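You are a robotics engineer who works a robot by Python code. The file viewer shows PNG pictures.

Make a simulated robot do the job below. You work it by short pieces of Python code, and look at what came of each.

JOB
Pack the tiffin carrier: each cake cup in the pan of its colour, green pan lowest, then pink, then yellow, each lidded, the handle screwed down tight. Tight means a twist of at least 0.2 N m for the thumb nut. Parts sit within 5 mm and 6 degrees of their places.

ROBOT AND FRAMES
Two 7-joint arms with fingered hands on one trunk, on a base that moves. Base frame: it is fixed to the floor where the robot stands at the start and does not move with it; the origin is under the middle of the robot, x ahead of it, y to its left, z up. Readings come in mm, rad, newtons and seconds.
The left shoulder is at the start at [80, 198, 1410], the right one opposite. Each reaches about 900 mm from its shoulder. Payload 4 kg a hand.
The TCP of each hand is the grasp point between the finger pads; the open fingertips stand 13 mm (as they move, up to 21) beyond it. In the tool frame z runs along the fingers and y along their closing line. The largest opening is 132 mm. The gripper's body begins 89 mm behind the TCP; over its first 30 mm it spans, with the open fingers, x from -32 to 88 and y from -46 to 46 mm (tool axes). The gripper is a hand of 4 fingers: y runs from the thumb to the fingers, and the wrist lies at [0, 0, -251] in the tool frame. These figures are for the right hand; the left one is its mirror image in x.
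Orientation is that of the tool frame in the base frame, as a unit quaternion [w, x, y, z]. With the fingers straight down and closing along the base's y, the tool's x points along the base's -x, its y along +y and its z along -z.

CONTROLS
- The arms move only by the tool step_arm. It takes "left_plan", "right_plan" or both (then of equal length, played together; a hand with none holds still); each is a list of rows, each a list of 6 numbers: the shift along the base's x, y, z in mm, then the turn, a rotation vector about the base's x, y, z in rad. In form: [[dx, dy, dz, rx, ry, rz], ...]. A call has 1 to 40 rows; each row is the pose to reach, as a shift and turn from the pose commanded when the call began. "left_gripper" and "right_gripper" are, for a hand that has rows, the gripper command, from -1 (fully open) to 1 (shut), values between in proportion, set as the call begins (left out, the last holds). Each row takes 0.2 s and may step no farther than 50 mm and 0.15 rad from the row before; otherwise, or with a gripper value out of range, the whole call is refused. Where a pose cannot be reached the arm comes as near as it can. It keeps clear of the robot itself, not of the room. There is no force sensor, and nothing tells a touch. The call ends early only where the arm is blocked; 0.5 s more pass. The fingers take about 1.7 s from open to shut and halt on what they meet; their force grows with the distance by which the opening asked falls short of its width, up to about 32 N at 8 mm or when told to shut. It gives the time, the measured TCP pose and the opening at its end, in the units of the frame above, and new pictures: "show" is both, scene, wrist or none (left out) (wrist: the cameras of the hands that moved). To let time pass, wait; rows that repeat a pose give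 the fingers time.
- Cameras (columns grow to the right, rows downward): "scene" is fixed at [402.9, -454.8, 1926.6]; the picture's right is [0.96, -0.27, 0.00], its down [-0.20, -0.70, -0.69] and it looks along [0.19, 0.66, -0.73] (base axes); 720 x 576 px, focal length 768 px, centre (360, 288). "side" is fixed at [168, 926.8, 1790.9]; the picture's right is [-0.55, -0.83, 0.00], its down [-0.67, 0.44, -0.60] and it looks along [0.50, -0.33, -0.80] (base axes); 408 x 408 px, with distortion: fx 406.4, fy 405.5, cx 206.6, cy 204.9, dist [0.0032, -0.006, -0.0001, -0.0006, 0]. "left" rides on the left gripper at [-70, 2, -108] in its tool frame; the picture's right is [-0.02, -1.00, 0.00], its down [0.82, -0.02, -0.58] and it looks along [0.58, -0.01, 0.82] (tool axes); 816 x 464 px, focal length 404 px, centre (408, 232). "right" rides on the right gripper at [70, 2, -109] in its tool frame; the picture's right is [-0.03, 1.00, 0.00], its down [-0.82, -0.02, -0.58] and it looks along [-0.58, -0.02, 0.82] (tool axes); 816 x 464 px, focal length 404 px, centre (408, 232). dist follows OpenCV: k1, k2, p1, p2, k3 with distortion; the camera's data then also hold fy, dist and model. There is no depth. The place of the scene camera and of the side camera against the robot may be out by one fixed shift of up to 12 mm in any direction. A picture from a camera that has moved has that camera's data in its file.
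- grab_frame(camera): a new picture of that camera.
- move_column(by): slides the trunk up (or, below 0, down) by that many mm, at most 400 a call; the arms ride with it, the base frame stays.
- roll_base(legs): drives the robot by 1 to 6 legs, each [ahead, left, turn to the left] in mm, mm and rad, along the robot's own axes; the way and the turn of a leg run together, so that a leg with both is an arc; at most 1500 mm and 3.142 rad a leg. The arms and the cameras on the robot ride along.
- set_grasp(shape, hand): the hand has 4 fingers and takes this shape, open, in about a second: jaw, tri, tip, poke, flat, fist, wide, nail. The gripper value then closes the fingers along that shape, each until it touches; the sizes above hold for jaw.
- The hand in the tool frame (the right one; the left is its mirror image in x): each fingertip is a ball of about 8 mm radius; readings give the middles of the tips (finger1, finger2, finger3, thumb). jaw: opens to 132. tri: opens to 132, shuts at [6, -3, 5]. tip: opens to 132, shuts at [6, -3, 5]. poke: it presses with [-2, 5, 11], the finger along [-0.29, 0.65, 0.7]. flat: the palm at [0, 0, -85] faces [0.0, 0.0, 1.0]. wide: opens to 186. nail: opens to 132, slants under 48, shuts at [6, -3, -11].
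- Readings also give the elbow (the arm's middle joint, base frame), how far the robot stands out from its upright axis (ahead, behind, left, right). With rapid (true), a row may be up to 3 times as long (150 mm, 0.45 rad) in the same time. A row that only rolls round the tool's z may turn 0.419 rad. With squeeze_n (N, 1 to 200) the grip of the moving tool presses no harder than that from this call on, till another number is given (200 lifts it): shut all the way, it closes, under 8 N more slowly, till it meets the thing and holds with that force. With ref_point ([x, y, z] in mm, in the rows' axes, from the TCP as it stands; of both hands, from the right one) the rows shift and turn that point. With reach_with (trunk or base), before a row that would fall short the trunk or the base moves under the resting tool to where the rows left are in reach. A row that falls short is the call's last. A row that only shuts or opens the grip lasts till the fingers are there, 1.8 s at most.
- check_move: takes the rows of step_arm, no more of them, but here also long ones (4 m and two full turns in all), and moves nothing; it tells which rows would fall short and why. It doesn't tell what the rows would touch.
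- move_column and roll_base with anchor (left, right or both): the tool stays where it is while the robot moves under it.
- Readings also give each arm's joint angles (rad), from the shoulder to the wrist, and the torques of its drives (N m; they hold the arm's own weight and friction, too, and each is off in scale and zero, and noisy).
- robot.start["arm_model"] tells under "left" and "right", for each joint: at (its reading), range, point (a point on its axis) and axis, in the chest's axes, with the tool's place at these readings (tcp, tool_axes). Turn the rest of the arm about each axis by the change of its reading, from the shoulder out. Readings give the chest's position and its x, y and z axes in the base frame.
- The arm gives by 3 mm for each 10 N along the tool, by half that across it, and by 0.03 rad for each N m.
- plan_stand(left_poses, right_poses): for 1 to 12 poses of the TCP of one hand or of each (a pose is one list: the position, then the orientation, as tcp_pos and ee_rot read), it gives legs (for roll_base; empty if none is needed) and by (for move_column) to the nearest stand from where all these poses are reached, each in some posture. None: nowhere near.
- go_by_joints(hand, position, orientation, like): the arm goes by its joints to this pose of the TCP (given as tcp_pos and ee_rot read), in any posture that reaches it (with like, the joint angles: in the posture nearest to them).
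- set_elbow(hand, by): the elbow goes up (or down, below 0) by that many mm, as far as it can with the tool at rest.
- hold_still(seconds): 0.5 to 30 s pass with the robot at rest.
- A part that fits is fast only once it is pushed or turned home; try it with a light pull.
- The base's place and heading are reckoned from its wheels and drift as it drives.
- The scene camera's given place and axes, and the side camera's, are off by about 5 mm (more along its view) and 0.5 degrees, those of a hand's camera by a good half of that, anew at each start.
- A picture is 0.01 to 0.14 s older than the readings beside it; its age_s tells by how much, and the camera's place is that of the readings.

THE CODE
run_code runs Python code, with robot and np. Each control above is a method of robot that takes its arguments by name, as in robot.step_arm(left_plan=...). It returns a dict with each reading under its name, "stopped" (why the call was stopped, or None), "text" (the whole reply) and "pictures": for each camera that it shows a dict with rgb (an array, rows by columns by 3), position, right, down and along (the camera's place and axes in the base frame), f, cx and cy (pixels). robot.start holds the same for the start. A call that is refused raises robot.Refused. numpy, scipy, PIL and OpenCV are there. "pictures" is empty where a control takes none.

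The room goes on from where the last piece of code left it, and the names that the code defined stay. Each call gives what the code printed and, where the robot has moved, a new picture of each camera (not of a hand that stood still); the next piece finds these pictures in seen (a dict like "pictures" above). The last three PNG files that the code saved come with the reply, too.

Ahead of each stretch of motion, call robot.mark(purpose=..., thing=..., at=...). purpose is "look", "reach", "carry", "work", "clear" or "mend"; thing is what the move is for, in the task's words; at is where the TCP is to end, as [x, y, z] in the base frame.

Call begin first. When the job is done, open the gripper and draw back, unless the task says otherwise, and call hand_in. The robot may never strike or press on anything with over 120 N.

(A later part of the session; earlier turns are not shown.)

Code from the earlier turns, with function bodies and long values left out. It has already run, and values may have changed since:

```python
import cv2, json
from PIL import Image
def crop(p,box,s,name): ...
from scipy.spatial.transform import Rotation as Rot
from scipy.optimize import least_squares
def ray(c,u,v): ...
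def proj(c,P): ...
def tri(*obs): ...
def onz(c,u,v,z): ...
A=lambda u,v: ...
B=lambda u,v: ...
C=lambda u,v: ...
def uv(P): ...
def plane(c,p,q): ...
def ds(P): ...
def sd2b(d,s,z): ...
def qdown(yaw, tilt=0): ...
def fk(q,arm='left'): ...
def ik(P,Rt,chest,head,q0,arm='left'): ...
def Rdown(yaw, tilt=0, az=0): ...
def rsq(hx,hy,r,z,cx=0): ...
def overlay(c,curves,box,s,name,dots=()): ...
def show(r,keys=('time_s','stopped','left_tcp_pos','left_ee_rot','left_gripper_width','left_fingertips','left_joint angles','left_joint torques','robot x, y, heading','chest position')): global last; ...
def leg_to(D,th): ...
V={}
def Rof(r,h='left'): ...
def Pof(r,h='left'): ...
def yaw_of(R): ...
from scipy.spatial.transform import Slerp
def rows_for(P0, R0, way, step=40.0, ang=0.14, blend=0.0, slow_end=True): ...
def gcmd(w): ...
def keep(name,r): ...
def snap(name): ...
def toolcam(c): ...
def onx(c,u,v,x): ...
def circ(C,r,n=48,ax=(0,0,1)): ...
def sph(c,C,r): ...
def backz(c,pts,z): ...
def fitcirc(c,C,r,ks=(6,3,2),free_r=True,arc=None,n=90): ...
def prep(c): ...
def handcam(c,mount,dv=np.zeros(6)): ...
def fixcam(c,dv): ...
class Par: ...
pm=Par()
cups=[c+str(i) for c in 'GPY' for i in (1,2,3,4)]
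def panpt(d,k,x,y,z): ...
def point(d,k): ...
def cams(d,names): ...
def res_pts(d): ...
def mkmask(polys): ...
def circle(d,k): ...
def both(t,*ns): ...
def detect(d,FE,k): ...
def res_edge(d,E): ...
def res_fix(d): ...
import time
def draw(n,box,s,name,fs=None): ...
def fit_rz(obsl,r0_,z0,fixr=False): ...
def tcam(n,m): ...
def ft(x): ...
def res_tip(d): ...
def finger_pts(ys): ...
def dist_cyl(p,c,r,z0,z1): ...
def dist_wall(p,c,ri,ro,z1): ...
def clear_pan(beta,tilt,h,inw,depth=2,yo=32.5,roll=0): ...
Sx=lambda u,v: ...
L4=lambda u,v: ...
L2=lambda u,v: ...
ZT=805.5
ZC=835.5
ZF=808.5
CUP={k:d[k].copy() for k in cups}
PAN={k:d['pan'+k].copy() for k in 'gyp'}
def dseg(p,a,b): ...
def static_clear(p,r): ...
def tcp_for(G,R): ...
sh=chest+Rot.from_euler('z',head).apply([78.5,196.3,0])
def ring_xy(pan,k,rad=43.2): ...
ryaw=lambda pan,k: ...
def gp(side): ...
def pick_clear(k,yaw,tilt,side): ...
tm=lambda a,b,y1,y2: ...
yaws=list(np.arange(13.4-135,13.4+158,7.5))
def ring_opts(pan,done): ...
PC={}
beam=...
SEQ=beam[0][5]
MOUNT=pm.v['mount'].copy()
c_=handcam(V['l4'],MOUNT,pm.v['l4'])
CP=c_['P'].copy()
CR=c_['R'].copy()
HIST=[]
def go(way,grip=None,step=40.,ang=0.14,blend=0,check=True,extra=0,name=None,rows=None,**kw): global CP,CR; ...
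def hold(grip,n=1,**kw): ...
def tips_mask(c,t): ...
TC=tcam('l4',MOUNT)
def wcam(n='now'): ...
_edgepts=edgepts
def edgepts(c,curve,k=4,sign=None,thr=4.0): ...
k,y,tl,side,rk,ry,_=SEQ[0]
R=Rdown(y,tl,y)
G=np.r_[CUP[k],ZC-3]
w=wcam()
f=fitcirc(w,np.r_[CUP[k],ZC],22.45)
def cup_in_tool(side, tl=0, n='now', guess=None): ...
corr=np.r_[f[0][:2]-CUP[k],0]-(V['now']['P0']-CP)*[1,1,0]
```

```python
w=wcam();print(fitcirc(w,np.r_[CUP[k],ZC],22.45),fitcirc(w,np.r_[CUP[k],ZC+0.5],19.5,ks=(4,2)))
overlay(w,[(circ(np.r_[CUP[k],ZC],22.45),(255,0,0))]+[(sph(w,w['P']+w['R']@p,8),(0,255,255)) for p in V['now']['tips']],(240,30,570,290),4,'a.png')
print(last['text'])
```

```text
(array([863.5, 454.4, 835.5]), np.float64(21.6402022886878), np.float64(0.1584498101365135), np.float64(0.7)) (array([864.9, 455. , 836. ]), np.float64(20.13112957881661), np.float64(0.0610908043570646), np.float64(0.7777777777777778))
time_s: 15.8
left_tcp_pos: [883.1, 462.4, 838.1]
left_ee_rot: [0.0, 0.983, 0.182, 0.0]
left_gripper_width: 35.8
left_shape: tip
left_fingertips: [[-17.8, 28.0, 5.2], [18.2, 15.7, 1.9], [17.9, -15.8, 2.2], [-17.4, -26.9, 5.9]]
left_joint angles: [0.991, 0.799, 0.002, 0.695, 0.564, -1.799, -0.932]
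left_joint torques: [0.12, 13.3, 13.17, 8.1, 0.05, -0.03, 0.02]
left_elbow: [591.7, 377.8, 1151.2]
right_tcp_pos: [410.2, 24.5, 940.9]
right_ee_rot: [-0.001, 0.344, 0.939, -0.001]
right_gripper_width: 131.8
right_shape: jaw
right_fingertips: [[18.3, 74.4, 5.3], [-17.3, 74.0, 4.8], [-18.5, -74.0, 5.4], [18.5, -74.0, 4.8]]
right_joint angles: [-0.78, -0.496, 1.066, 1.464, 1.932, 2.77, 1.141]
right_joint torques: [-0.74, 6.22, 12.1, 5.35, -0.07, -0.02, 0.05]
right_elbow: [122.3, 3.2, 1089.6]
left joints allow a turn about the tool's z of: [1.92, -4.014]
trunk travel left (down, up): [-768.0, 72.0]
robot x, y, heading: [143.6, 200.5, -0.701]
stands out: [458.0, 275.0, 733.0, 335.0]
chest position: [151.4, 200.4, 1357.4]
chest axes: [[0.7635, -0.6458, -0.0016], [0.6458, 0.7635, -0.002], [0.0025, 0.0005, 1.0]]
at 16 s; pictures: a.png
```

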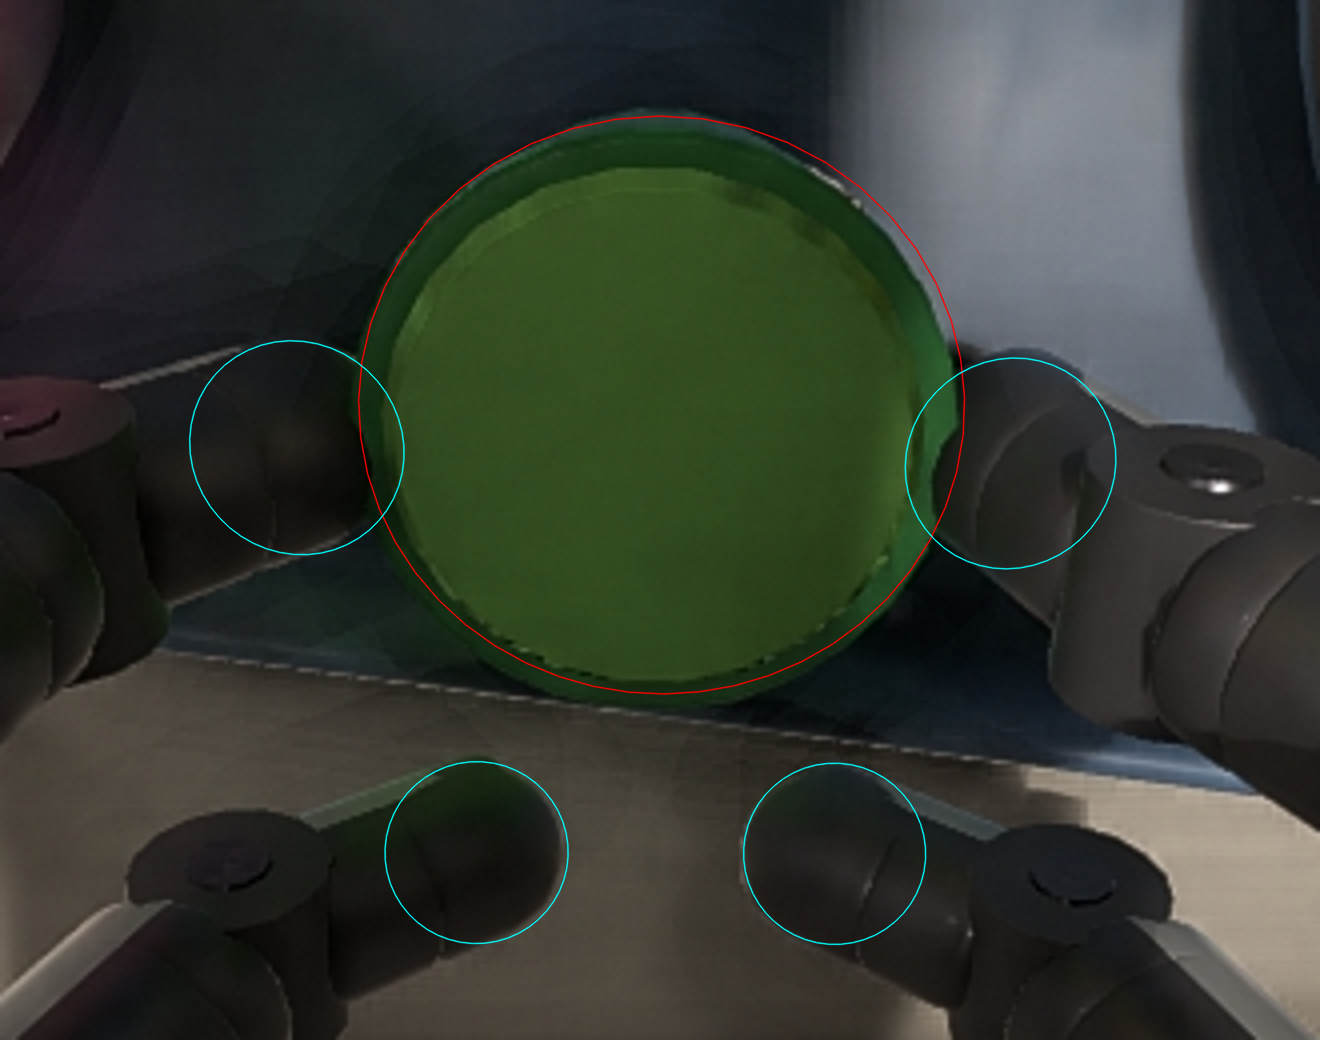

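```python
w=wcam('g1h');a=fitcirc(w,np.r_[CUP[k],ZC],22.45,arc=(-100,140))
for z in(834,835,836,837): print(z,a[0],fitcirc(w,np.r_[CUP[k],z],20.1,ks=(3,2)))
def ring_target(pan,rk,inw=0.5): return ring_xy(pan,rk,43.2-inw)
ZLIFT=895.
def carry_cup(i):
    k,y,tl,side,rk,ry,_=SEQ[i];pan=k[0].lower();R0=CR.copy();G0=CP+CR@gp(side)
    R=Rdown(ry,tl,ry);T=ring_target(pan,rk);zf=G0[2]+(ZF-ZT)
    Rm=Slerp([0,1],Rot.from_matrix([R0,R]))
    P=lambda xy,z,R_:(np.r_[xy,z]-R_@gp(side),R_)
    robot.mark(purpose='carry',thing={'g':'green','y':'yellow','p':'pink'}[pan]+' cake cup',at=list(P(T,zf,R)[0]))
    go([P(G0[:2],ZLIFT-14,R0),P(G0[:2]+0.12*(T-G0[:2]),ZLIFT+3,Rm(0.05).as_matrix()),P(G0[:2]+0.93*(T-G0[:2]),ZLIFT+2,Rm(0.97).as_matrix()),P(T,ZLIFT-8,R),P(T,zf+17,R)],blend=6,step=42,name=k+'_over')
carry_cup(0);print(V['now']['tips'])
w=wcam();overlay(w,[(circ(*circle(pm.v,f)),(255,0,0)) for f in both('rim','g')+both('ring','rg++','rg+-','rg-+','rg--')],(100,0,716,400),2,'a.png')
```

```text
834 [863.6 455.  835.5] (array([864. , 455.1, 834. ]), np.float64(20.153165665654335), np.float64(0.08298799912072141), np.float64(0.9555555555555556))
835 [863.6 455.  835.5] (array([863.6, 455. , 835. ]), np.float64(20.012735803898547), np.float64(0.08089858430381724), np.float64(0.9555555555555556))
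836 [863.6 455.  835.5] (array([863.3, 454.8, 836. ]), np.float64(19.874819870445084), np.float64(0.07887714957172776), np.float64(0.9666666666666667))
837 [863.6 455.  835.5] (array([863. , 454.7, 837. ]), np.float64(19.734685292298444), np.float64(0.07636977073376627), np.float64(0.9666666666666667))
G1_over t 18.5 n 11 cmd [556.9 486.6 857.5] err [ 0.4 -3.9 -0.7] [-0.  0. -5.] w 39.1 q [1.4, -0.49, 0.66, 1.72, 0.93, -2.43, -0.23] chest z 1353.9
[[-18.1  29.    6.4]
 [ 17.6  25.7   4.7]
 [ 18.1 -26.2   5.1]
 [-17.5 -27.9   5. ]]
at 19 s; pictures: scene, left, side, a.png
```

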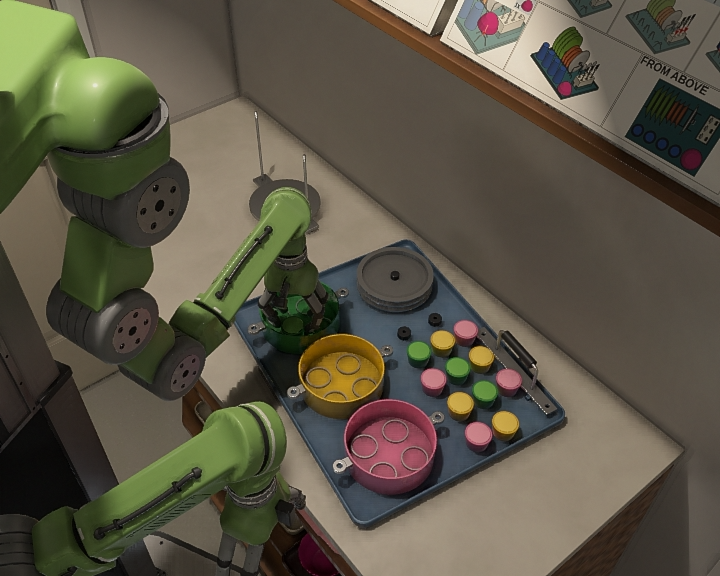

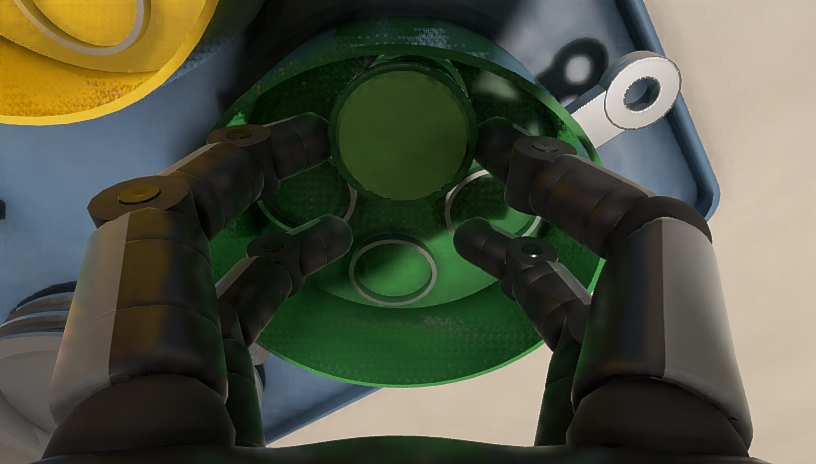

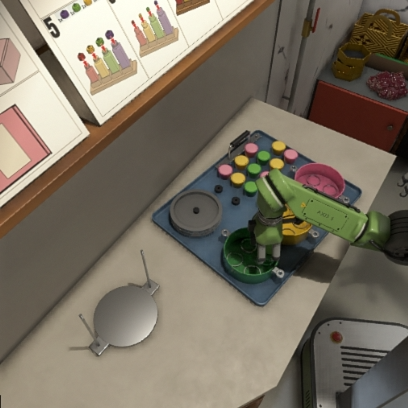

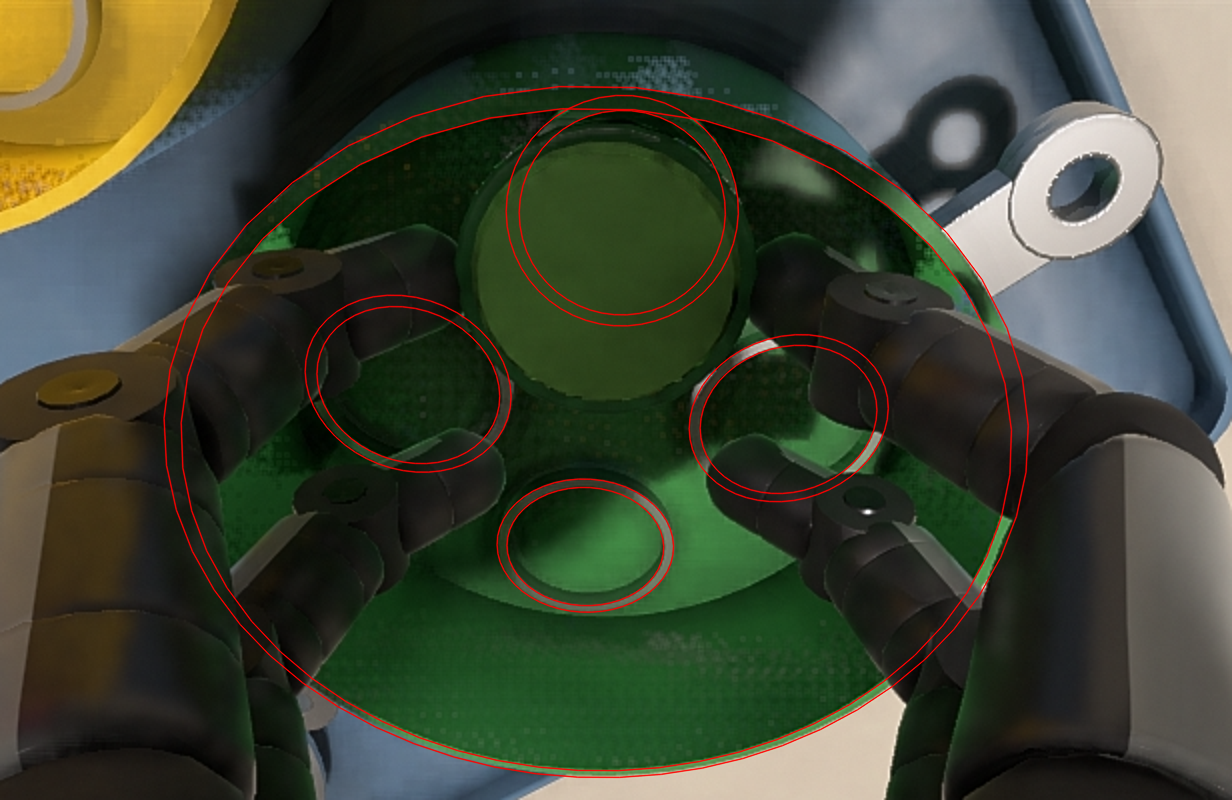

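```python
def fitm(w,fn,p0,sig,ks=(5,3,2),hide=None):
    # fn(p)-> list of (centre, r, axis or None, arc or None); returns p, median residual px, points
    p=np.array(p0,float);sig=np.array(sig,float)
    def curves(p):
        o=[]
        for it in fn(p):
            C,r=it[0],it[1];Rm=it[2] if len(it)>2 and it[2] is not None else np.eye(3);arc=it[3] if len(it)>3 and it[3] is not None else (0,357)
            a=np.radians(np.linspace(arc[0],arc[1],int(np.clip(r*2.5,28,120))));o.append(C+r*np.c_[np.cos(a),np.sin(a),0*a]@Rm.T)
        return o
    for k_ in ks:
        D=[]
        for cv_ in curves(p):
            ok=(cv_-w['position'])@w['along']>15
            e,i=edgepts(w,cv_,k_)
            if len(e):
                g=ok[i]
                if hide is not None: g&=hide[e[:,1].astype(int),e[:,0].astype(int)]==0
                e,i=e[g],i[g]
            q=proj(w,cv_);tg=np.gradient(q,axis=0);nr=np.c_[tg[:,1],-tg[:,0]];nr/=np.linalg.norm(nr,axis=1)[:,None]
            D.append((e,i,nr))
        def res(p): return np.concatenate([((proj(w,cv_[i])-e)*nr[i]).sum(1) for cv_,(e,i,nr) in zip(curves(p),D) if len(e)])
        def f(p):
            r=res(p);return np.r_[np.sign(r)*np.sqrt(np.log1p((r/0.5)**2)),(p-p0)/sig]
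        p=least_squares(f,p).x
    r=res(p);return p,round(float(np.median(abs(r))),2),int((abs(r)<0.7).sum())
d=pm.v;DZ=dict(rim=d['zrim'][0],eye=d['zeye'][0],ring=d['zring'][0]);LL=d['L'][0]
def pan_circles(p,rings=(0,1,2,3),eyes=(1,-1),Rm=None):
    x,y,t,dz=p[:4];u=np.array([np.cos(t),np.sin(t),0]);C=np.array([x,y,dz]);Z=np.array([0,0,1.])
    o=[(C+Z*DZ['rim'],d['rrim'][0]),(C+Z*DZ['rim'],d['rrimi'][0])]
    for s_ in eyes: o+=[(C+Z*DZ['eye']+s_*LL*u,d['reye'][0]),(C+Z*DZ['eye']+s_*LL*u,d['rhole'][0])]
    for k_ in rings:
        a=t+np.radians(45+90*k_);c_=C+Z*DZ['ring']+d['a'][0]*2**.5*np.array([np.cos(a),np.sin(a),0]);o+=[(c_,d['rring'][0]),(c_,d['rringi'][0])]
    return o
FILLED={'g':[],'y':[],'p':[]}
def hull_mask(w,P,m=None):
    m=np.zeros((464,816),np.uint8) if m is None else m
    cv2.fillConvexPoly(m,cv2.convexHull(proj(w,P).astype(np.int32)),1);return m
def measure_over(i,save='a.png'):
    k,y,tl,side,rk,ry,_=SEQ[i];pan=k[0].lower();w=wcam()
    C0=w['P']+w['R']@gp(side)+[0,0,DEP-0.5]
    pc,rc,nc=fitm(w,lambda p:[(p,20.0)],C0,[3,3,0.7],ks=(9,4,2))
    hide=hull_mask(w,np.r_[circ(pc,23.5),circ(pc-[0,0,30],19)])
    for j in FILLED[pan]: hull_mask(w,np.r_[circ(np.r_[ring_xy(pan,j),ZF+30],24),circ(np.r_[ring_xy(pan,j),ZF],23)],hide)
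    rings=[j for j in range(4) if j not in FILLED[pan]]
    pp,rp,npn=fitm(w,lambda p:pan_circles(p,rings),np.r_[PAN[pan],0],[2,2,0.02,1.5],ks=(4,3,2),hide=hide)
    a=pp[2]+np.radians(45+90*rk);ring=pp[:2]+(43.2-0.3)*np.array([np.cos(a),np.sin(a)])
    gap=(pc[2]+0.5-30)-(ZF+pp[3])
    print('cup-C0',pc-C0,rc,nc,'pan d',pp[:2]-PAN[pan][:2],round(np.degrees(pp[2]-PAN[pan][2]),2),round(pp[3],1),rp,npn,'corr',ring-pc[:2],'gap',round(gap,1))
    if save: overlay(w,[(circ(c_[0],c_[1]),(255,0,0)) for c_ in pan_circles(pp,rings)]+[(circ(pc,20),(0,255,255))],(60,0,756,420),2,save)
    ok=rc<0.45 and nc>20 and rp<0.5 and npn>120 and np.linalg.norm(ring-pc[:2])<7
    return ring-pc[:2],gap,pp,ok
DEP=3.
corr,gap,pp,ok=measure_over(0);print(ok)
```

```text
cup-C0 [-0.  -2.   0.2] 0.31 28 pan d [0.  0.3] 0.08 -0.6 0.22 324 corr [-0.3  6. ] gap 17.2
True
at 19 s; pictures: a.png
```

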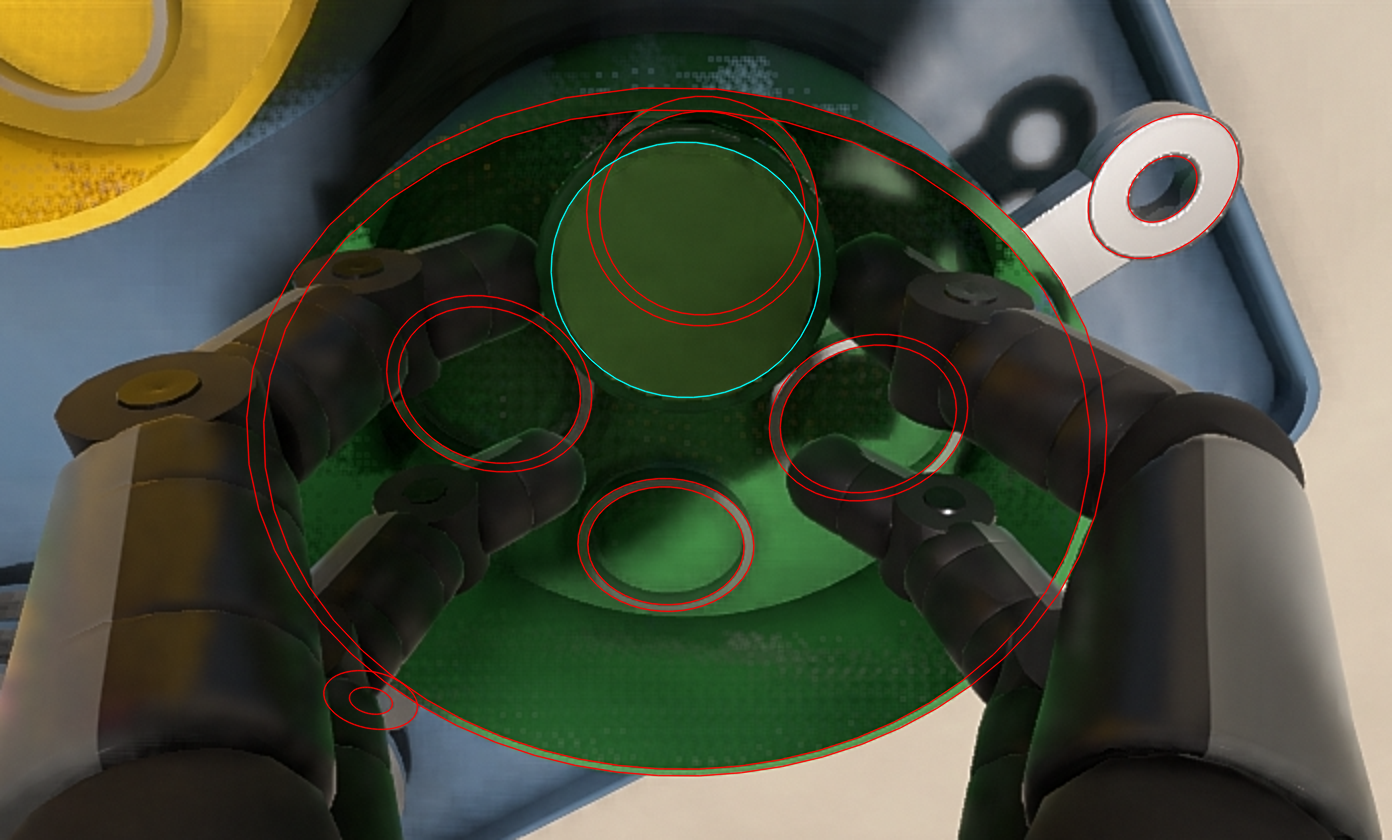

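```python
go([(CP+np.r_[corr,-4],CR),(CP+np.r_[corr,-(gap-5.5)],CR)],step=8)
corr,gap,pp,ok=measure_over(0);print(ok)
```

```text
v4 t 19.5 n 3 cmd [556.7 492.6 845.8] err [ 0.1 -1.9 -0.9] [-0.  0. -5.] w 39.0 q [1.42, -0.46, 0.62, 1.7, 0.9, -2.38, -0.29] chest z 1354.4
cup-C0 [ 0.7  0.  -2.9] 0.3 30 pan d [0.  0.5] -0.01 -0.8 0.27 343 corr [-0.5 -3.8] gap 2.3
True
at 20 s; pictures: scene, left, side, a.png
```

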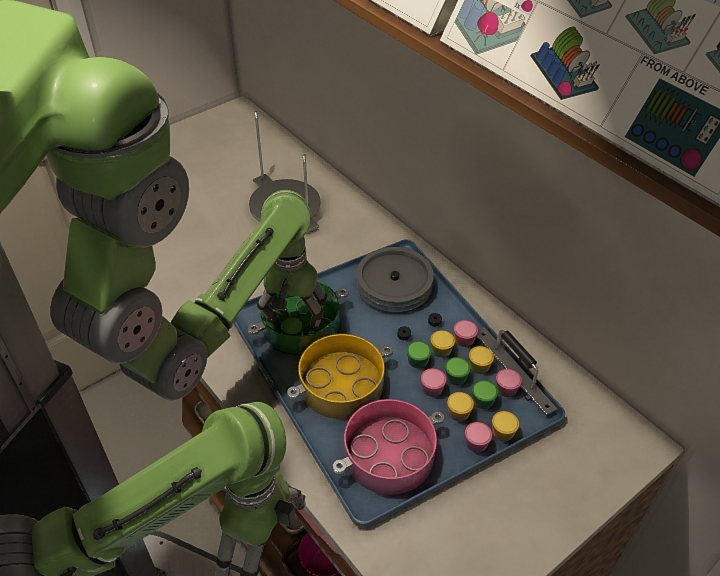

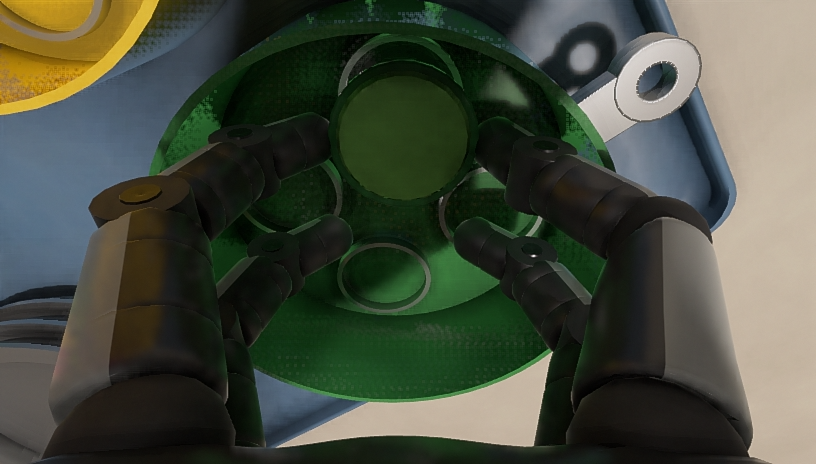

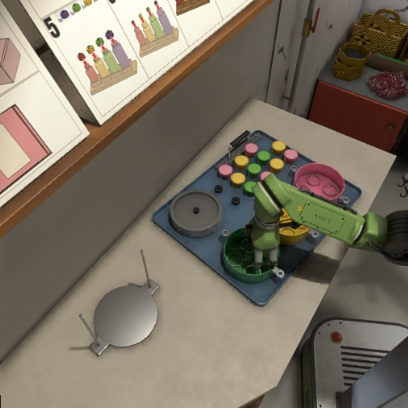

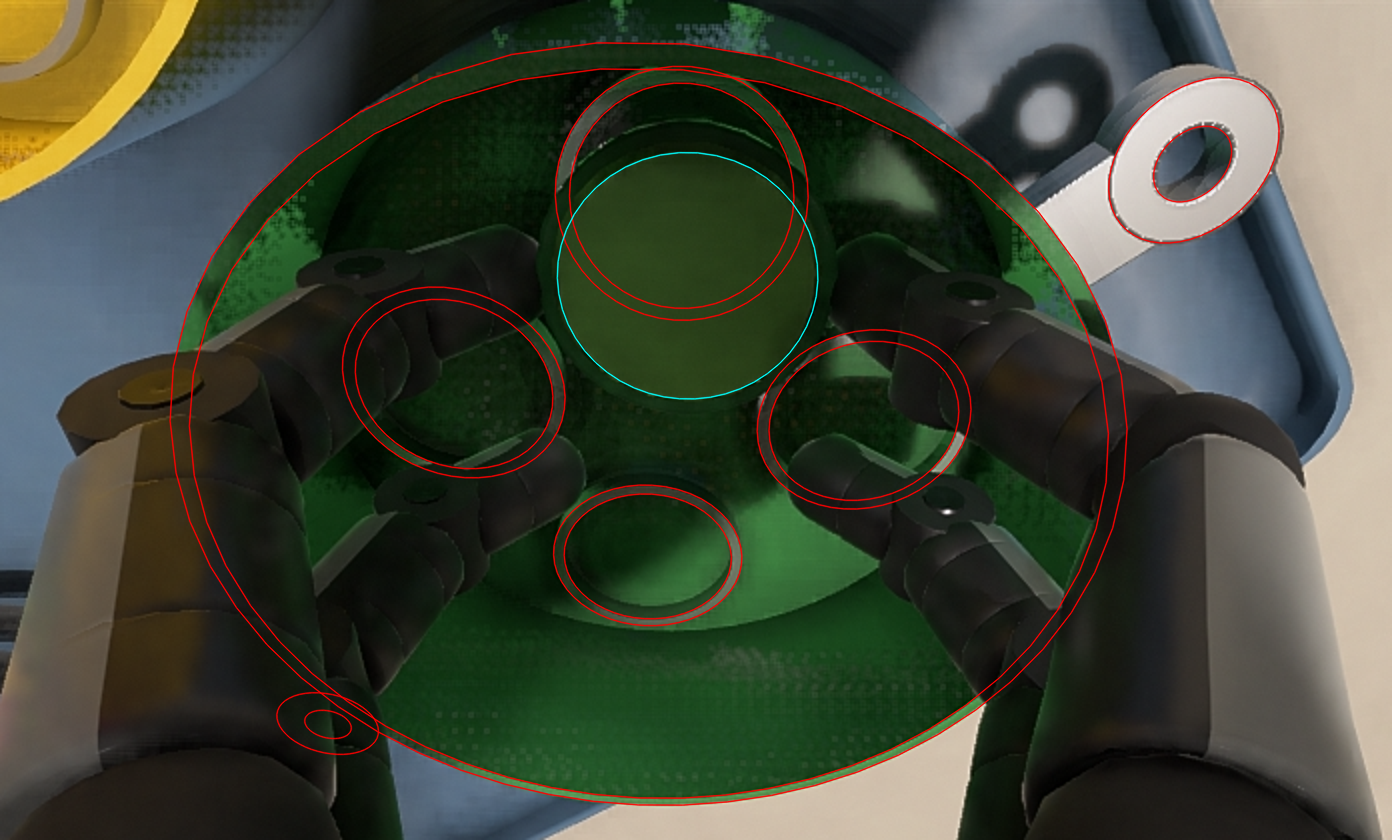

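```python
def gam(c,g=0.55):
    c=dict(c);c['rgb']=(255*(c['rgb']/255.)**g).astype(np.uint8);return c
ims=[np.array(Image.fromarray(gam(V[n])['rgb']).crop((310,25,500,225)).resize((570,600),Image.BICUBIC)) for n in('g1c','G1_over','v4')]
Image.fromarray(np.hstack(ims)).save('a.png')
n=snap('tmp');print(n['P'],V['v4']['P'],n['position'],V['v4']['position'])
```

```text
[557.3 490.6 846.2] [557.3 490.6 846.2] [526.6 427.6 951.7] [526.6 427.6 951.7]
at 20 s; pictures: a.png
```

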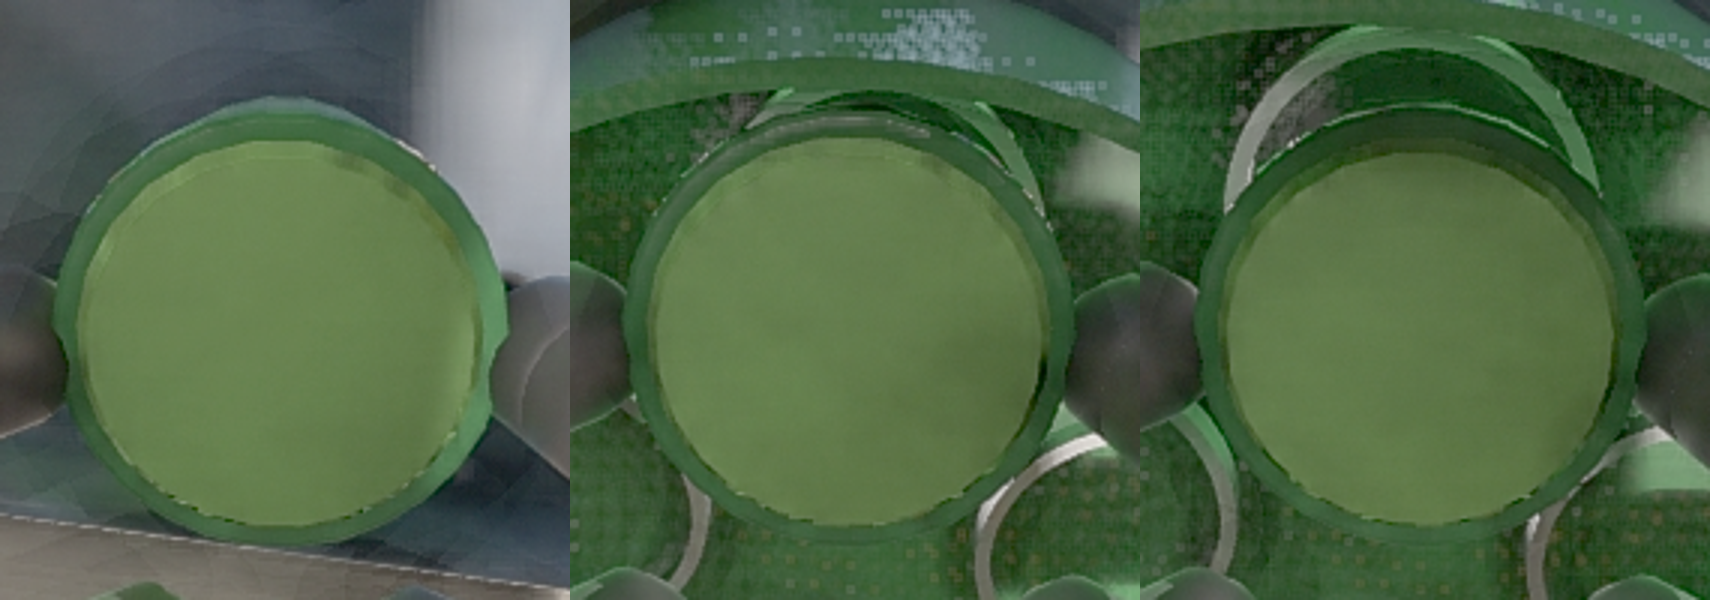

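```python
w=gam(wcam('g1h'));w.pop('sm')
p,r_,n_=fitm(w,lambda p:[(np.r_[p[:2],ZC],p[2],None,(-100,140)),(np.r_[p[:2],p[3]],p[4])],[863.6,455,22.45,835,20],[3,3,1,2,1],ks=(2,1.5));print(np.round(p,2).tolist(),r_,n_)
def cupfit(n,side=-1,save=None):
    w=gam(wcam(n));w.pop('sm');m=w['mask'];R=w['R'];ax=R[:,1]
    # params: top centre (3), swing about the pinch line
    C0=w['P']+R@gp(side)+[0,0,DEP];yw=yaw_of(R)
    def fn(p):
        Rm=Rot.from_rotvec(ax*p[3]).as_matrix();return [(p[:3],22.45,Rm),(p[:3]-0.4*Rm[:,2],20.0,Rm)]
    best=None
    for dx in(-2,0,2):
        for t0 in(-0.1,0,0.1):
            p,r_,n_=fitm(w,fn,np.r_[C0+dx*R[:,0],t0],[3,3,0.8,0.15],ks=(3,2))
            if best is None or n_>best[2]: best=(p,r_,n_)
    p=best[0];Rm=Rot.from_rotvec(ax*p[3]).as_matrix()
    if save: overlay(w,[(circ(c_[0],c_[1],ax=Rm[:,2]),(255,0,0)) for c_ in fn(p)]+[(circ(p[:3]-30*Rm[:,2],17.7,ax=Rm[:,2]),(0,255,255))],(300,15,510,235),4,save)
    return R.T@(p[:3]-w['P']),round(np.degrees(p[3]),1),best[1:],p[:3]-30*Rm[:,2],p[:3]
for n,s_ in(('g1c','a.png'),('G1_over','b.png'),('v4','c.png')): print(n,cupfit(n,-1,s_))
print(ring_xy('g',2),pp)
```

```text
Traceback (most recent call last):
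  File "code34", line 3, in <module>
    p,r_,n_=fitm(w,lambda p:[(np.r_[p[:2],ZC],p[2],None,(-100,140)),(np.r_[p[:2],p[3]],p[4])],[863.6,455,22.45,835,20],[3,3,1,2,1],ks=(2,1.5));print(np.round(p,2).tolist(),r_,n_)
            ~~~~^^^^^^^^^^^^^^^^^^^^^^^^^^^^^^^^^^^^^^^^^^^^^^^^^^^^^^^^^^^^^^^^^^^^^^^^^^^^^^^^^^^^^^^^^^^^^^^^^^^^^^^^^^^^^^^^^^^^^^^^^^^^^^
  File "code31", line 25, in fitm
    p=least_squares(f,p).x
      ~~~~~~~~~~~~~^^^^^
  File "code31", line 24, in f
    r=res(p);return np.r_[np.sign(r)*np.sqrt(np.log1p((r/0.5)**2)),(p-p0)/sig]
  File "code31", line 22, in res
    def res(p): return np.concatenate([((proj(w,cv_[i])-e)*nr[i]).sum(1) for cv_,(e,i,nr) in zip(curves(p),D) if len(e)])
                                                ~~~^^^
IndexError: index 55 is out of bounds for axis 0 with size 55
at 20 s; pictures: none, as the robot has not moved
```

```python
def fitm(w,fn,p0,sig,ks=(5,3,2),hide=None,thr=4.0):
    p=np.array(p0,float);p0=p.copy();sig=np.array(sig,float);NS=[int(np.clip(it[1]*3,36,140)) for it in fn(p)]
    def curves(p):
        o=[]
        for it,N in zip(fn(p),NS):
            C,r=it[0],it[1];Rm=it[2] if len(it)>2 and it[2] is not None else np.eye(3);arc=it[3] if len(it)>3 and it[3] is not None else (0,357)
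            a=np.radians(np.linspace(arc[0],arc[1],N));o.append(C+r*np.c_[np.cos(a),np.sin(a),0*a]@Rm.T)
        return o
    for k_ in ks:
        D=[]
        for cv_ in curves(p):
            ok=(cv_-w['position'])@w['along']>15
            e,i=edgepts(w,cv_,k_,thr=thr)
            if len(e):
                g=ok[i]
                if hide is not None: g&=hide[e[:,1].astype(int),e[:,0].astype(int)]==0
                e,i=e[g],i[g]
            q=proj(w,cv_);tg=np.gradient(q,axis=0);nr=np.c_[tg[:,1],-tg[:,0]];nr/=np.linalg.norm(nr,axis=1)[:,None]
            D.append((e,i,nr))
        def res(p): return np.concatenate([((proj(w,cv_[i])-e)*nr[i]).sum(1) for cv_,(e,i,nr) in zip(curves(p),D) if len(e)])
        def f(p):
            r=res(p);return np.r_[np.sign(r)*np.sqrt(np.log1p((r/0.5)**2)),(p-p0)/sig]
        p=least_squares(f,p).x
    r=res(p);return p,round(float(np.median(abs(r))),2),int((abs(r)<0.7).sum())
w=gam(wcam('g1h'));w.pop('sm')
p,r_,n_=fitm(w,lambda p:[(np.r_[p[:2],ZC],p[2],None,(-100,140)),(np.r_[p[:2],p[3]],p[4])],[863.6,455,22.45,835,20],[3,3,1,2,1],ks=(2,1.5));print(np.round(p,2).tolist(),r_,n_)
def cupfit(n,side=-1,save=None):
    w=gam(wcam(n));w.pop('sm');R=w['R'];ax=R[:,1]
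    C0=w['P']+R@gp(side)+[0,0,DEP]
    def fn(p):
        Rm=Rot.from_rotvec(ax*p[3]).as_matrix();return [(p[:3],22.45,Rm),(p[:3]-0.4*Rm[:,2],20.0,Rm)]
    best=None
    for dx in(-2,0,2):
        for t0 in(-0.1,0,0.1):
            p,r_,n_=fitm(w,fn,np.r_[C0+dx*R[:,0],t0],[3,3,0.8,0.15],ks=(3,2),thr=2.5)
            if best is None or n_>best[2]: best=(p,r_,n_)
    p=best[0];Rm=Rot.from_rotvec(ax*p[3]).as_matrix()
    if save: overlay(w,[(circ(c_[0],c_[1],ax=Rm[:,2]),(255,0,0)) for c_ in fn(p)]+[(circ(p[:3]-30*Rm[:,2],17.7,ax=Rm[:,2]),(0,255,255))],(300,15,510,235),4,save)
    return R.T@(p[:3]-w['P']),round(np.degrees(p[3]),1),best[1:],p[:3]-30*Rm[:,2],p[:3]
for n,s_ in(('g1c','a.png'),('G1_over','b.png'),('v4','c.png')): print(n,cupfit(n,-1,s_))
print(ring_xy('g',2),pp)
```

```text
[863.54, 454.99, 22.38, 835.41, 20.0] 0.18 115
g1c (array([-19.9,   0.8,   1.3]), np.float64(1.1), (0.27, 85), array([865.3, 455.2, 806.5]), array([864.7, 454.9, 836.5]))
G1_over (array([-19.9,   0.9,   2.2]), np.float64(2.4), (0.38, 71), array([549.6, 465.6, 824.6]), array([549.1, 464.5, 854.6]))
v4 (array([-19.8,   0.8,   2.5]), np.float64(2.8), (0.32, 75), array([549.1, 474. , 812.5]), array([548.4, 472.7, 842.5]))
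[548.5 469.9] [571.2 507.2   0.2  -0.8]
at 20 s; pictures: a.png, b.png, c.png
```

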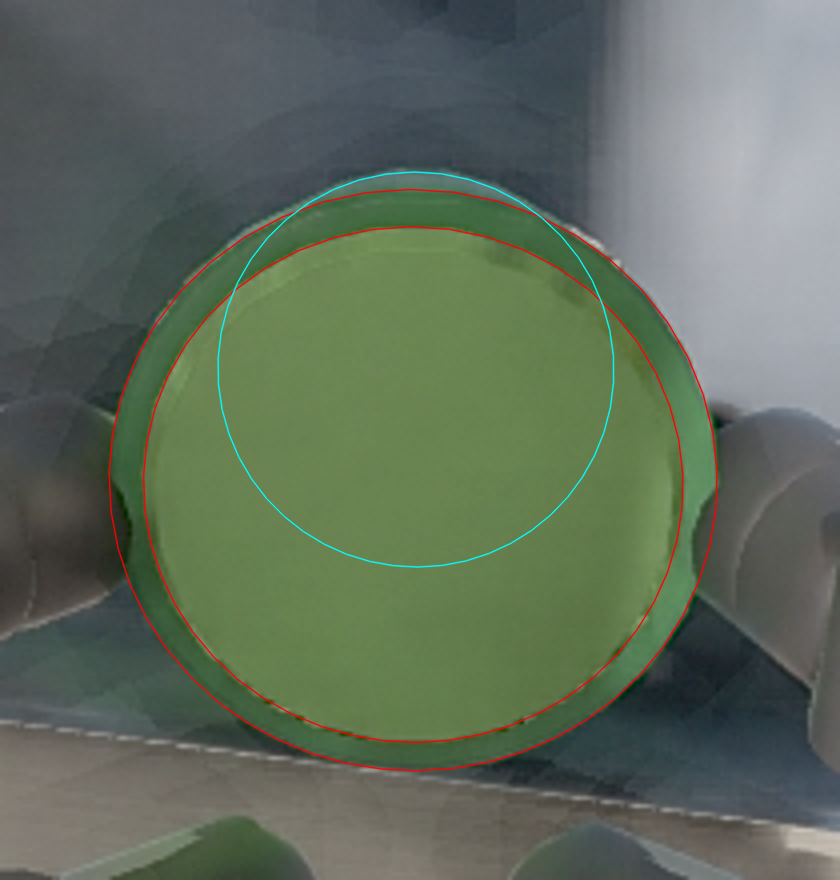

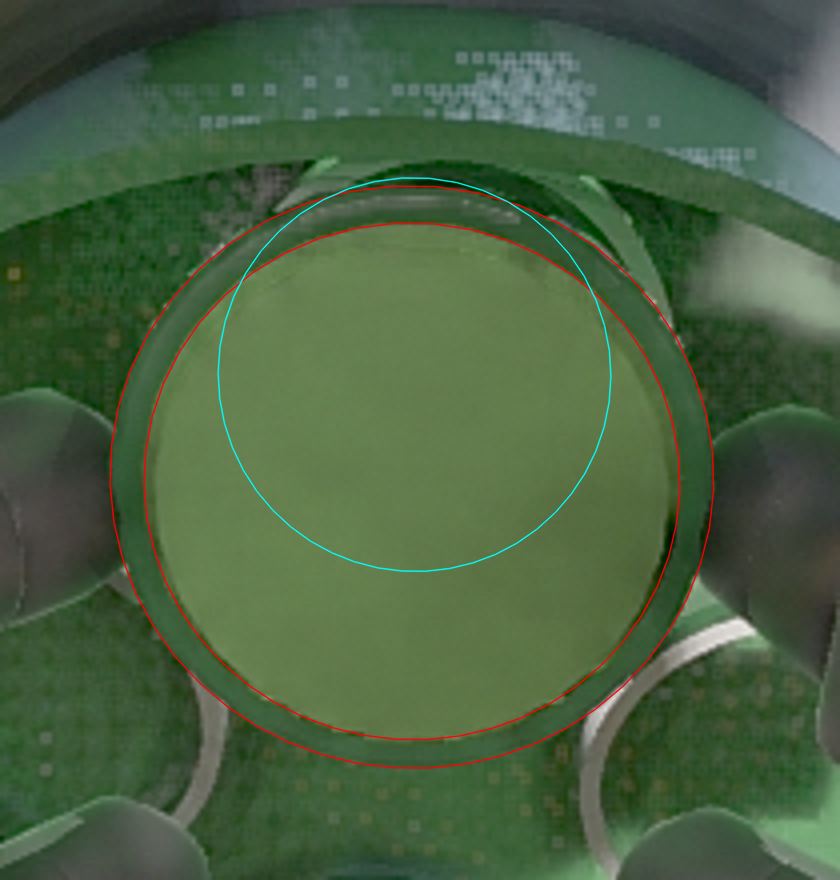

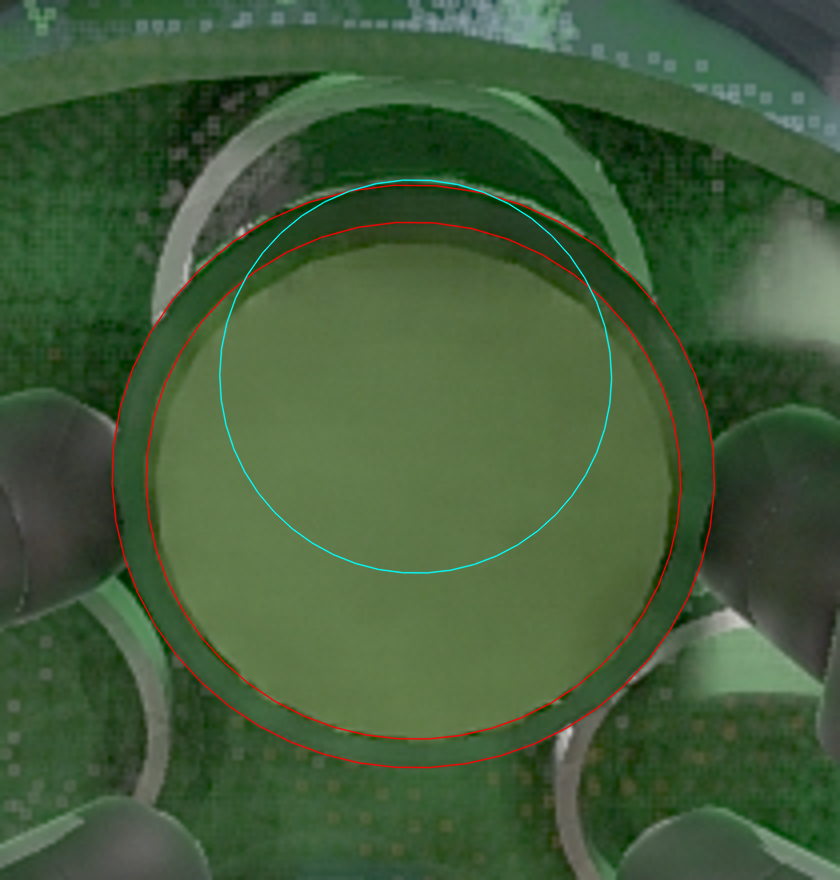

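```python
def settle(name=None,t=0.6):
    global last
    time.sleep(t);r=robot.grab_frame(camera='left');rr=dict(last);rr.update(r);last=rr
    name=name or HIST[-1];old=V[HIST[-1]];keep(name,rr);c=V[name];prep(c)
    for k_ in('CP','CR'): c[k_]=old[k_]
    c['q']=np.array(rr['left_joint angles']);c['w']=rr['left_gripper_width'];c['tq']=np.array(rr['left_joint torques']);V['now']=c
    print('  settled t',rr['time_s'],'moved',np.round(c['P0']-old['P0'],1),'err',np.round(c['P0']-CP,1),np.round(1000*Rot.from_matrix(c['R0']@CR.T).as_rotvec()),'w',c['w'])
def measure_over(i,save='a.png'):
    k,y,tl,side,rk,ry,_=SEQ[i];pan=k[0].lower();w=gam(wcam(),0.7);w.pop('sm')
    inh,sw,(rc,nc),foot,top=cupfit('now',side)
    hide=hull_mask(w,np.r_[circ(top,23.5),circ(foot,19)])
    for j in FILLED[pan]: hull_mask(w,np.r_[circ(np.r_[ring_xy(pan,j),ZF+30],24),circ(np.r_[ring_xy(pan,j),ZF],23)],hide)
    rings=[j for j in range(4) if j not in FILLED[pan]]
    pp,rp,npn=fitm(w,lambda p:pan_circles(p,rings),np.r_[PAN[pan],0],[2,2,0.02,1.5],ks=(4,3,2),hide=hide)
    a=pp[2]+np.radians(45+90*rk);ring=pp[:2]+(43.2-0.3)*np.array([np.cos(a),np.sin(a)])
    aim=0.5*(foot+top);gap=foot[2]-(ZF+pp[3])
    print('  in hand',inh,'swing',sw,rc,nc,'| pan d',pp[:2]-PAN[pan][:2],round(np.degrees(pp[2]-PAN[pan][2]),2),round(pp[3],1),rp,npn,'| corr',ring-aim[:2],'gap',round(gap,1))
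    if save: overlay(w,[(circ(c_[0],c_[1]),(255,0,0)) for c_ in pan_circles(pp,rings)]+[(circ(top,20),(0,255,255))],(60,0,756,420),2,save)
    ok=rc<0.6 and nc>35 and rp<0.5 and npn>120 and np.linalg.norm(ring-aim[:2])<7 and abs(sw)<7
    return ring-aim[:2],gap,pp,ok
go([(CP+[-0.4,-2.9,0],CR),(CP+[-0.4,-2.9,-4.5],CR)],step=3.5);settle()
corr,gap,pp,ok=measure_over(0)
```

```text
v5 t 20.8 n 4 cmd [556.3 489.7 841.3] err [-0.6 -0.6 -0.3] [-0.  1. -3.] w 38.3 q [1.42, -0.46, 0.61, 1.71, 0.88, -2.36, -0.3] chest z 1354.4
  settled t 20.8 moved [0. 0. 0.] err [-0.6 -0.6 -0.3] [-0.  1. -3.] w 38.3
  in hand [-19.7   1.    2.9] swing 1.3 0.37 74 | pan d [-0.1 -0.3] 0.08 -0.6 0.23 385 | corr [ 0.8 -1.6] gap 0.2
at 21 s; pictures: scene, left, side, a.png
```

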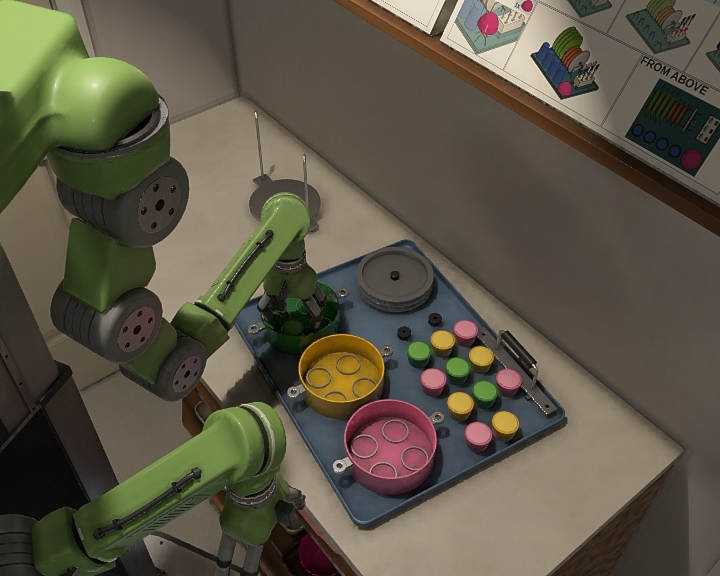

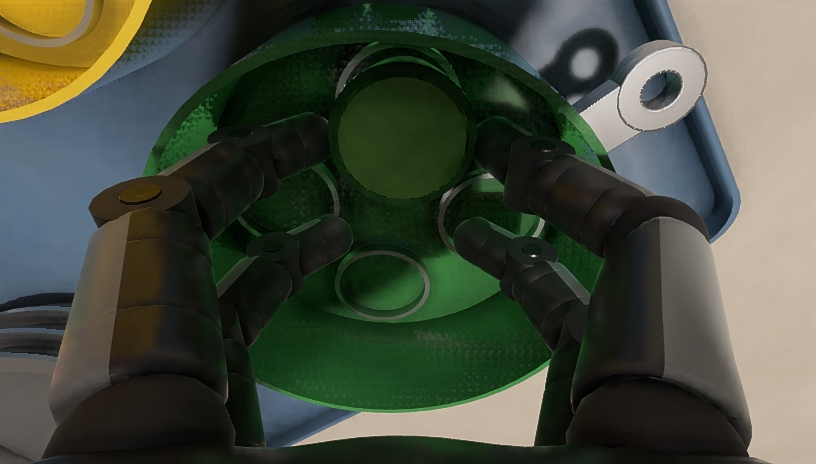

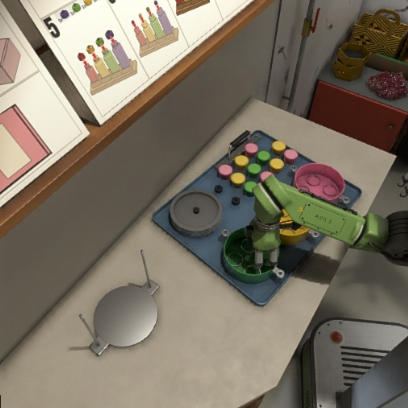

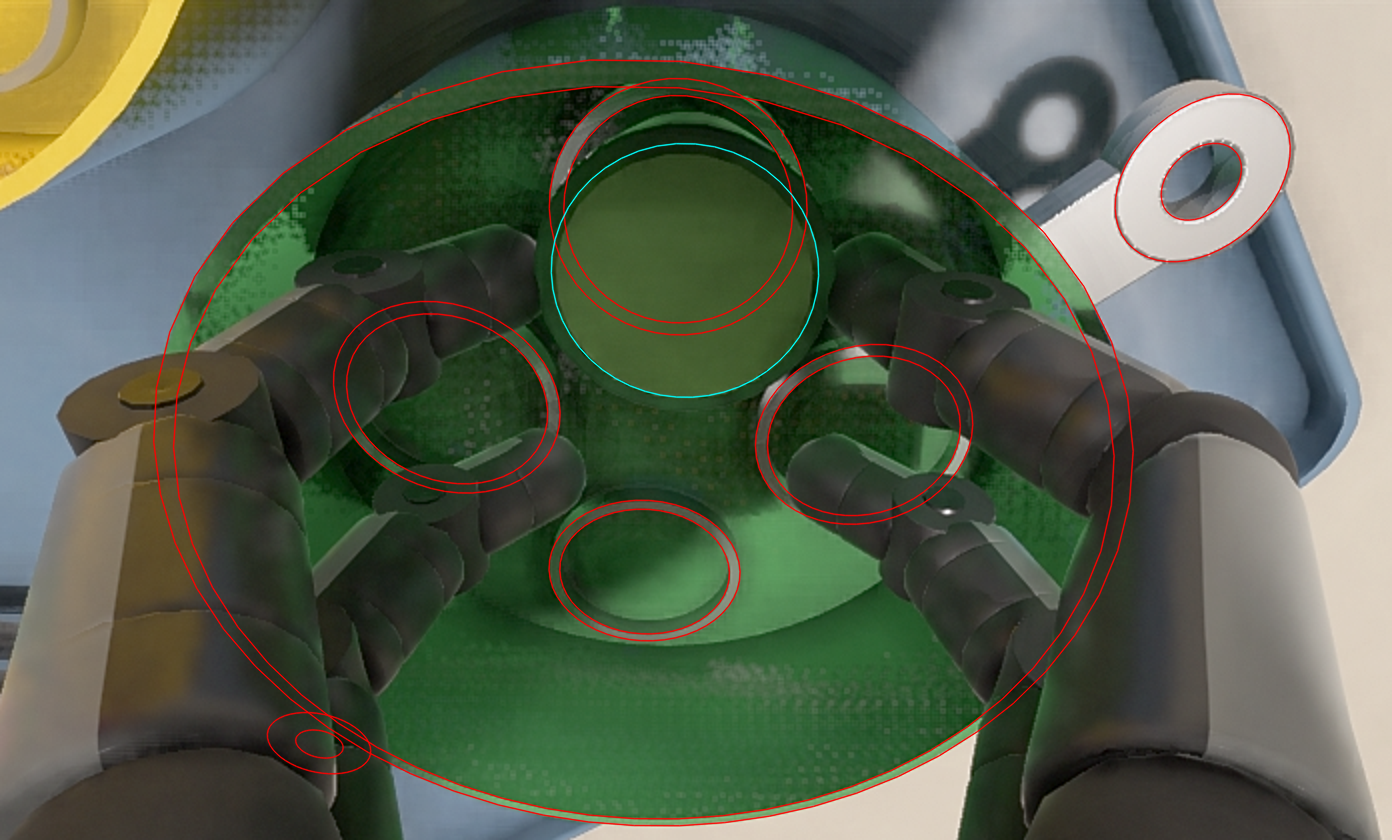

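```python
robot.mark(purpose='clear',thing='green cake cup',at=list(CP+[0,0,35]))
hold(gcmd(49),name='G1_rel');print(V['now']['tips']);corr,gap,pp,ok=measure_over(0)
FILLED['g'].append(2)
def reach_cup(i,hov=24):
    k,y,tl,side,rk,ry,_=SEQ[i];R0=CR.copy();R=Rdown(y,tl,y);G0=CP+CR@gp(side);T=CUP[k]
    Rm=Slerp([0,1],Rot.from_matrix([R0,R]));P=lambda xy,z,R_:(np.r_[xy,z]-R_@gp(side),R_)
    robot.mark(purpose='reach',thing={'G':'green','Y':'yellow','P':'pink'}[k[0]]+' cake cup',at=list(P(T,ZC-DEP,R)[0]))
    way=[(CP+[0,0,34],R0),P(G0[:2]+0.12*(T-G0[:2]),886,Rm(0.06).as_matrix()),P(G0[:2]+0.9*(T-G0[:2]),882,Rm(0.97).as_matrix()),P(T,ZC-DEP+hov+10,R),P(T,ZC-DEP+hov,R)]
    go(way,blend=5,step=42,name=k+'_hov');settle()
    w=gam(wcam(),0.7);w.pop('sm')
    p,r_,n_=fitm(w,lambda p:[(p,22.4),(p-[0,0,0.2],20.0)],np.r_[T,ZC],[3,3,0.7],ks=(5,3,2),thr=3)
    print('  cup d',p-np.r_[T,ZC],r_,n_)
    overlay(w,[(circ(p,22.4),(255,0,0))],(160,20,660,360),2,'b.png')
    return p,(r_<0.5 and n_>45 and np.linalg.norm(p[:2]-T)<4)
pc,ok=reach_cup(1)
```

```text
G1_rel t 22.1 n 1 cmd [556.3 489.7 841.3] err [-0.6 -0.5 -0.1] [ 0.  1. -5.] w 49.8 q [1.42, -0.46, 0.61, 1.71, 0.88, -2.36, -0.3] chest z 1354.4
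[[-18.2  31.9   5. ]
 [ 18.7  31.7   4.3]
 [ 18.1 -32.    5.3]
 [-18.1 -32.5   4.6]]
  in hand [-19.6   1.    3.5] swing 0.4 0.32 94 | pan d [-0.1 -0.3] 0.01 -0.6 0.25 423 | corr [ 0.8 -1.5] gap -0.2
G2_hov t 25.4 n 14 cmd [742.7 366.8 861.5] err [1.3 0.2 0.6] [-2.  1. -3.] w 49.7 q [0.87, 0.02, 0.44, 1.44, 0.96, -2.46, -1.21] chest z 1349.6
  settled t 25.4 moved [0. 0. 0.] err [1.3 0.2 0.6] [-2.  1. -3.] w 49.7
  cup d [ 0.7  0.  -0.3] 0.21 115
at 25 s; pictures: scene, left, side, a.png, b.png
```

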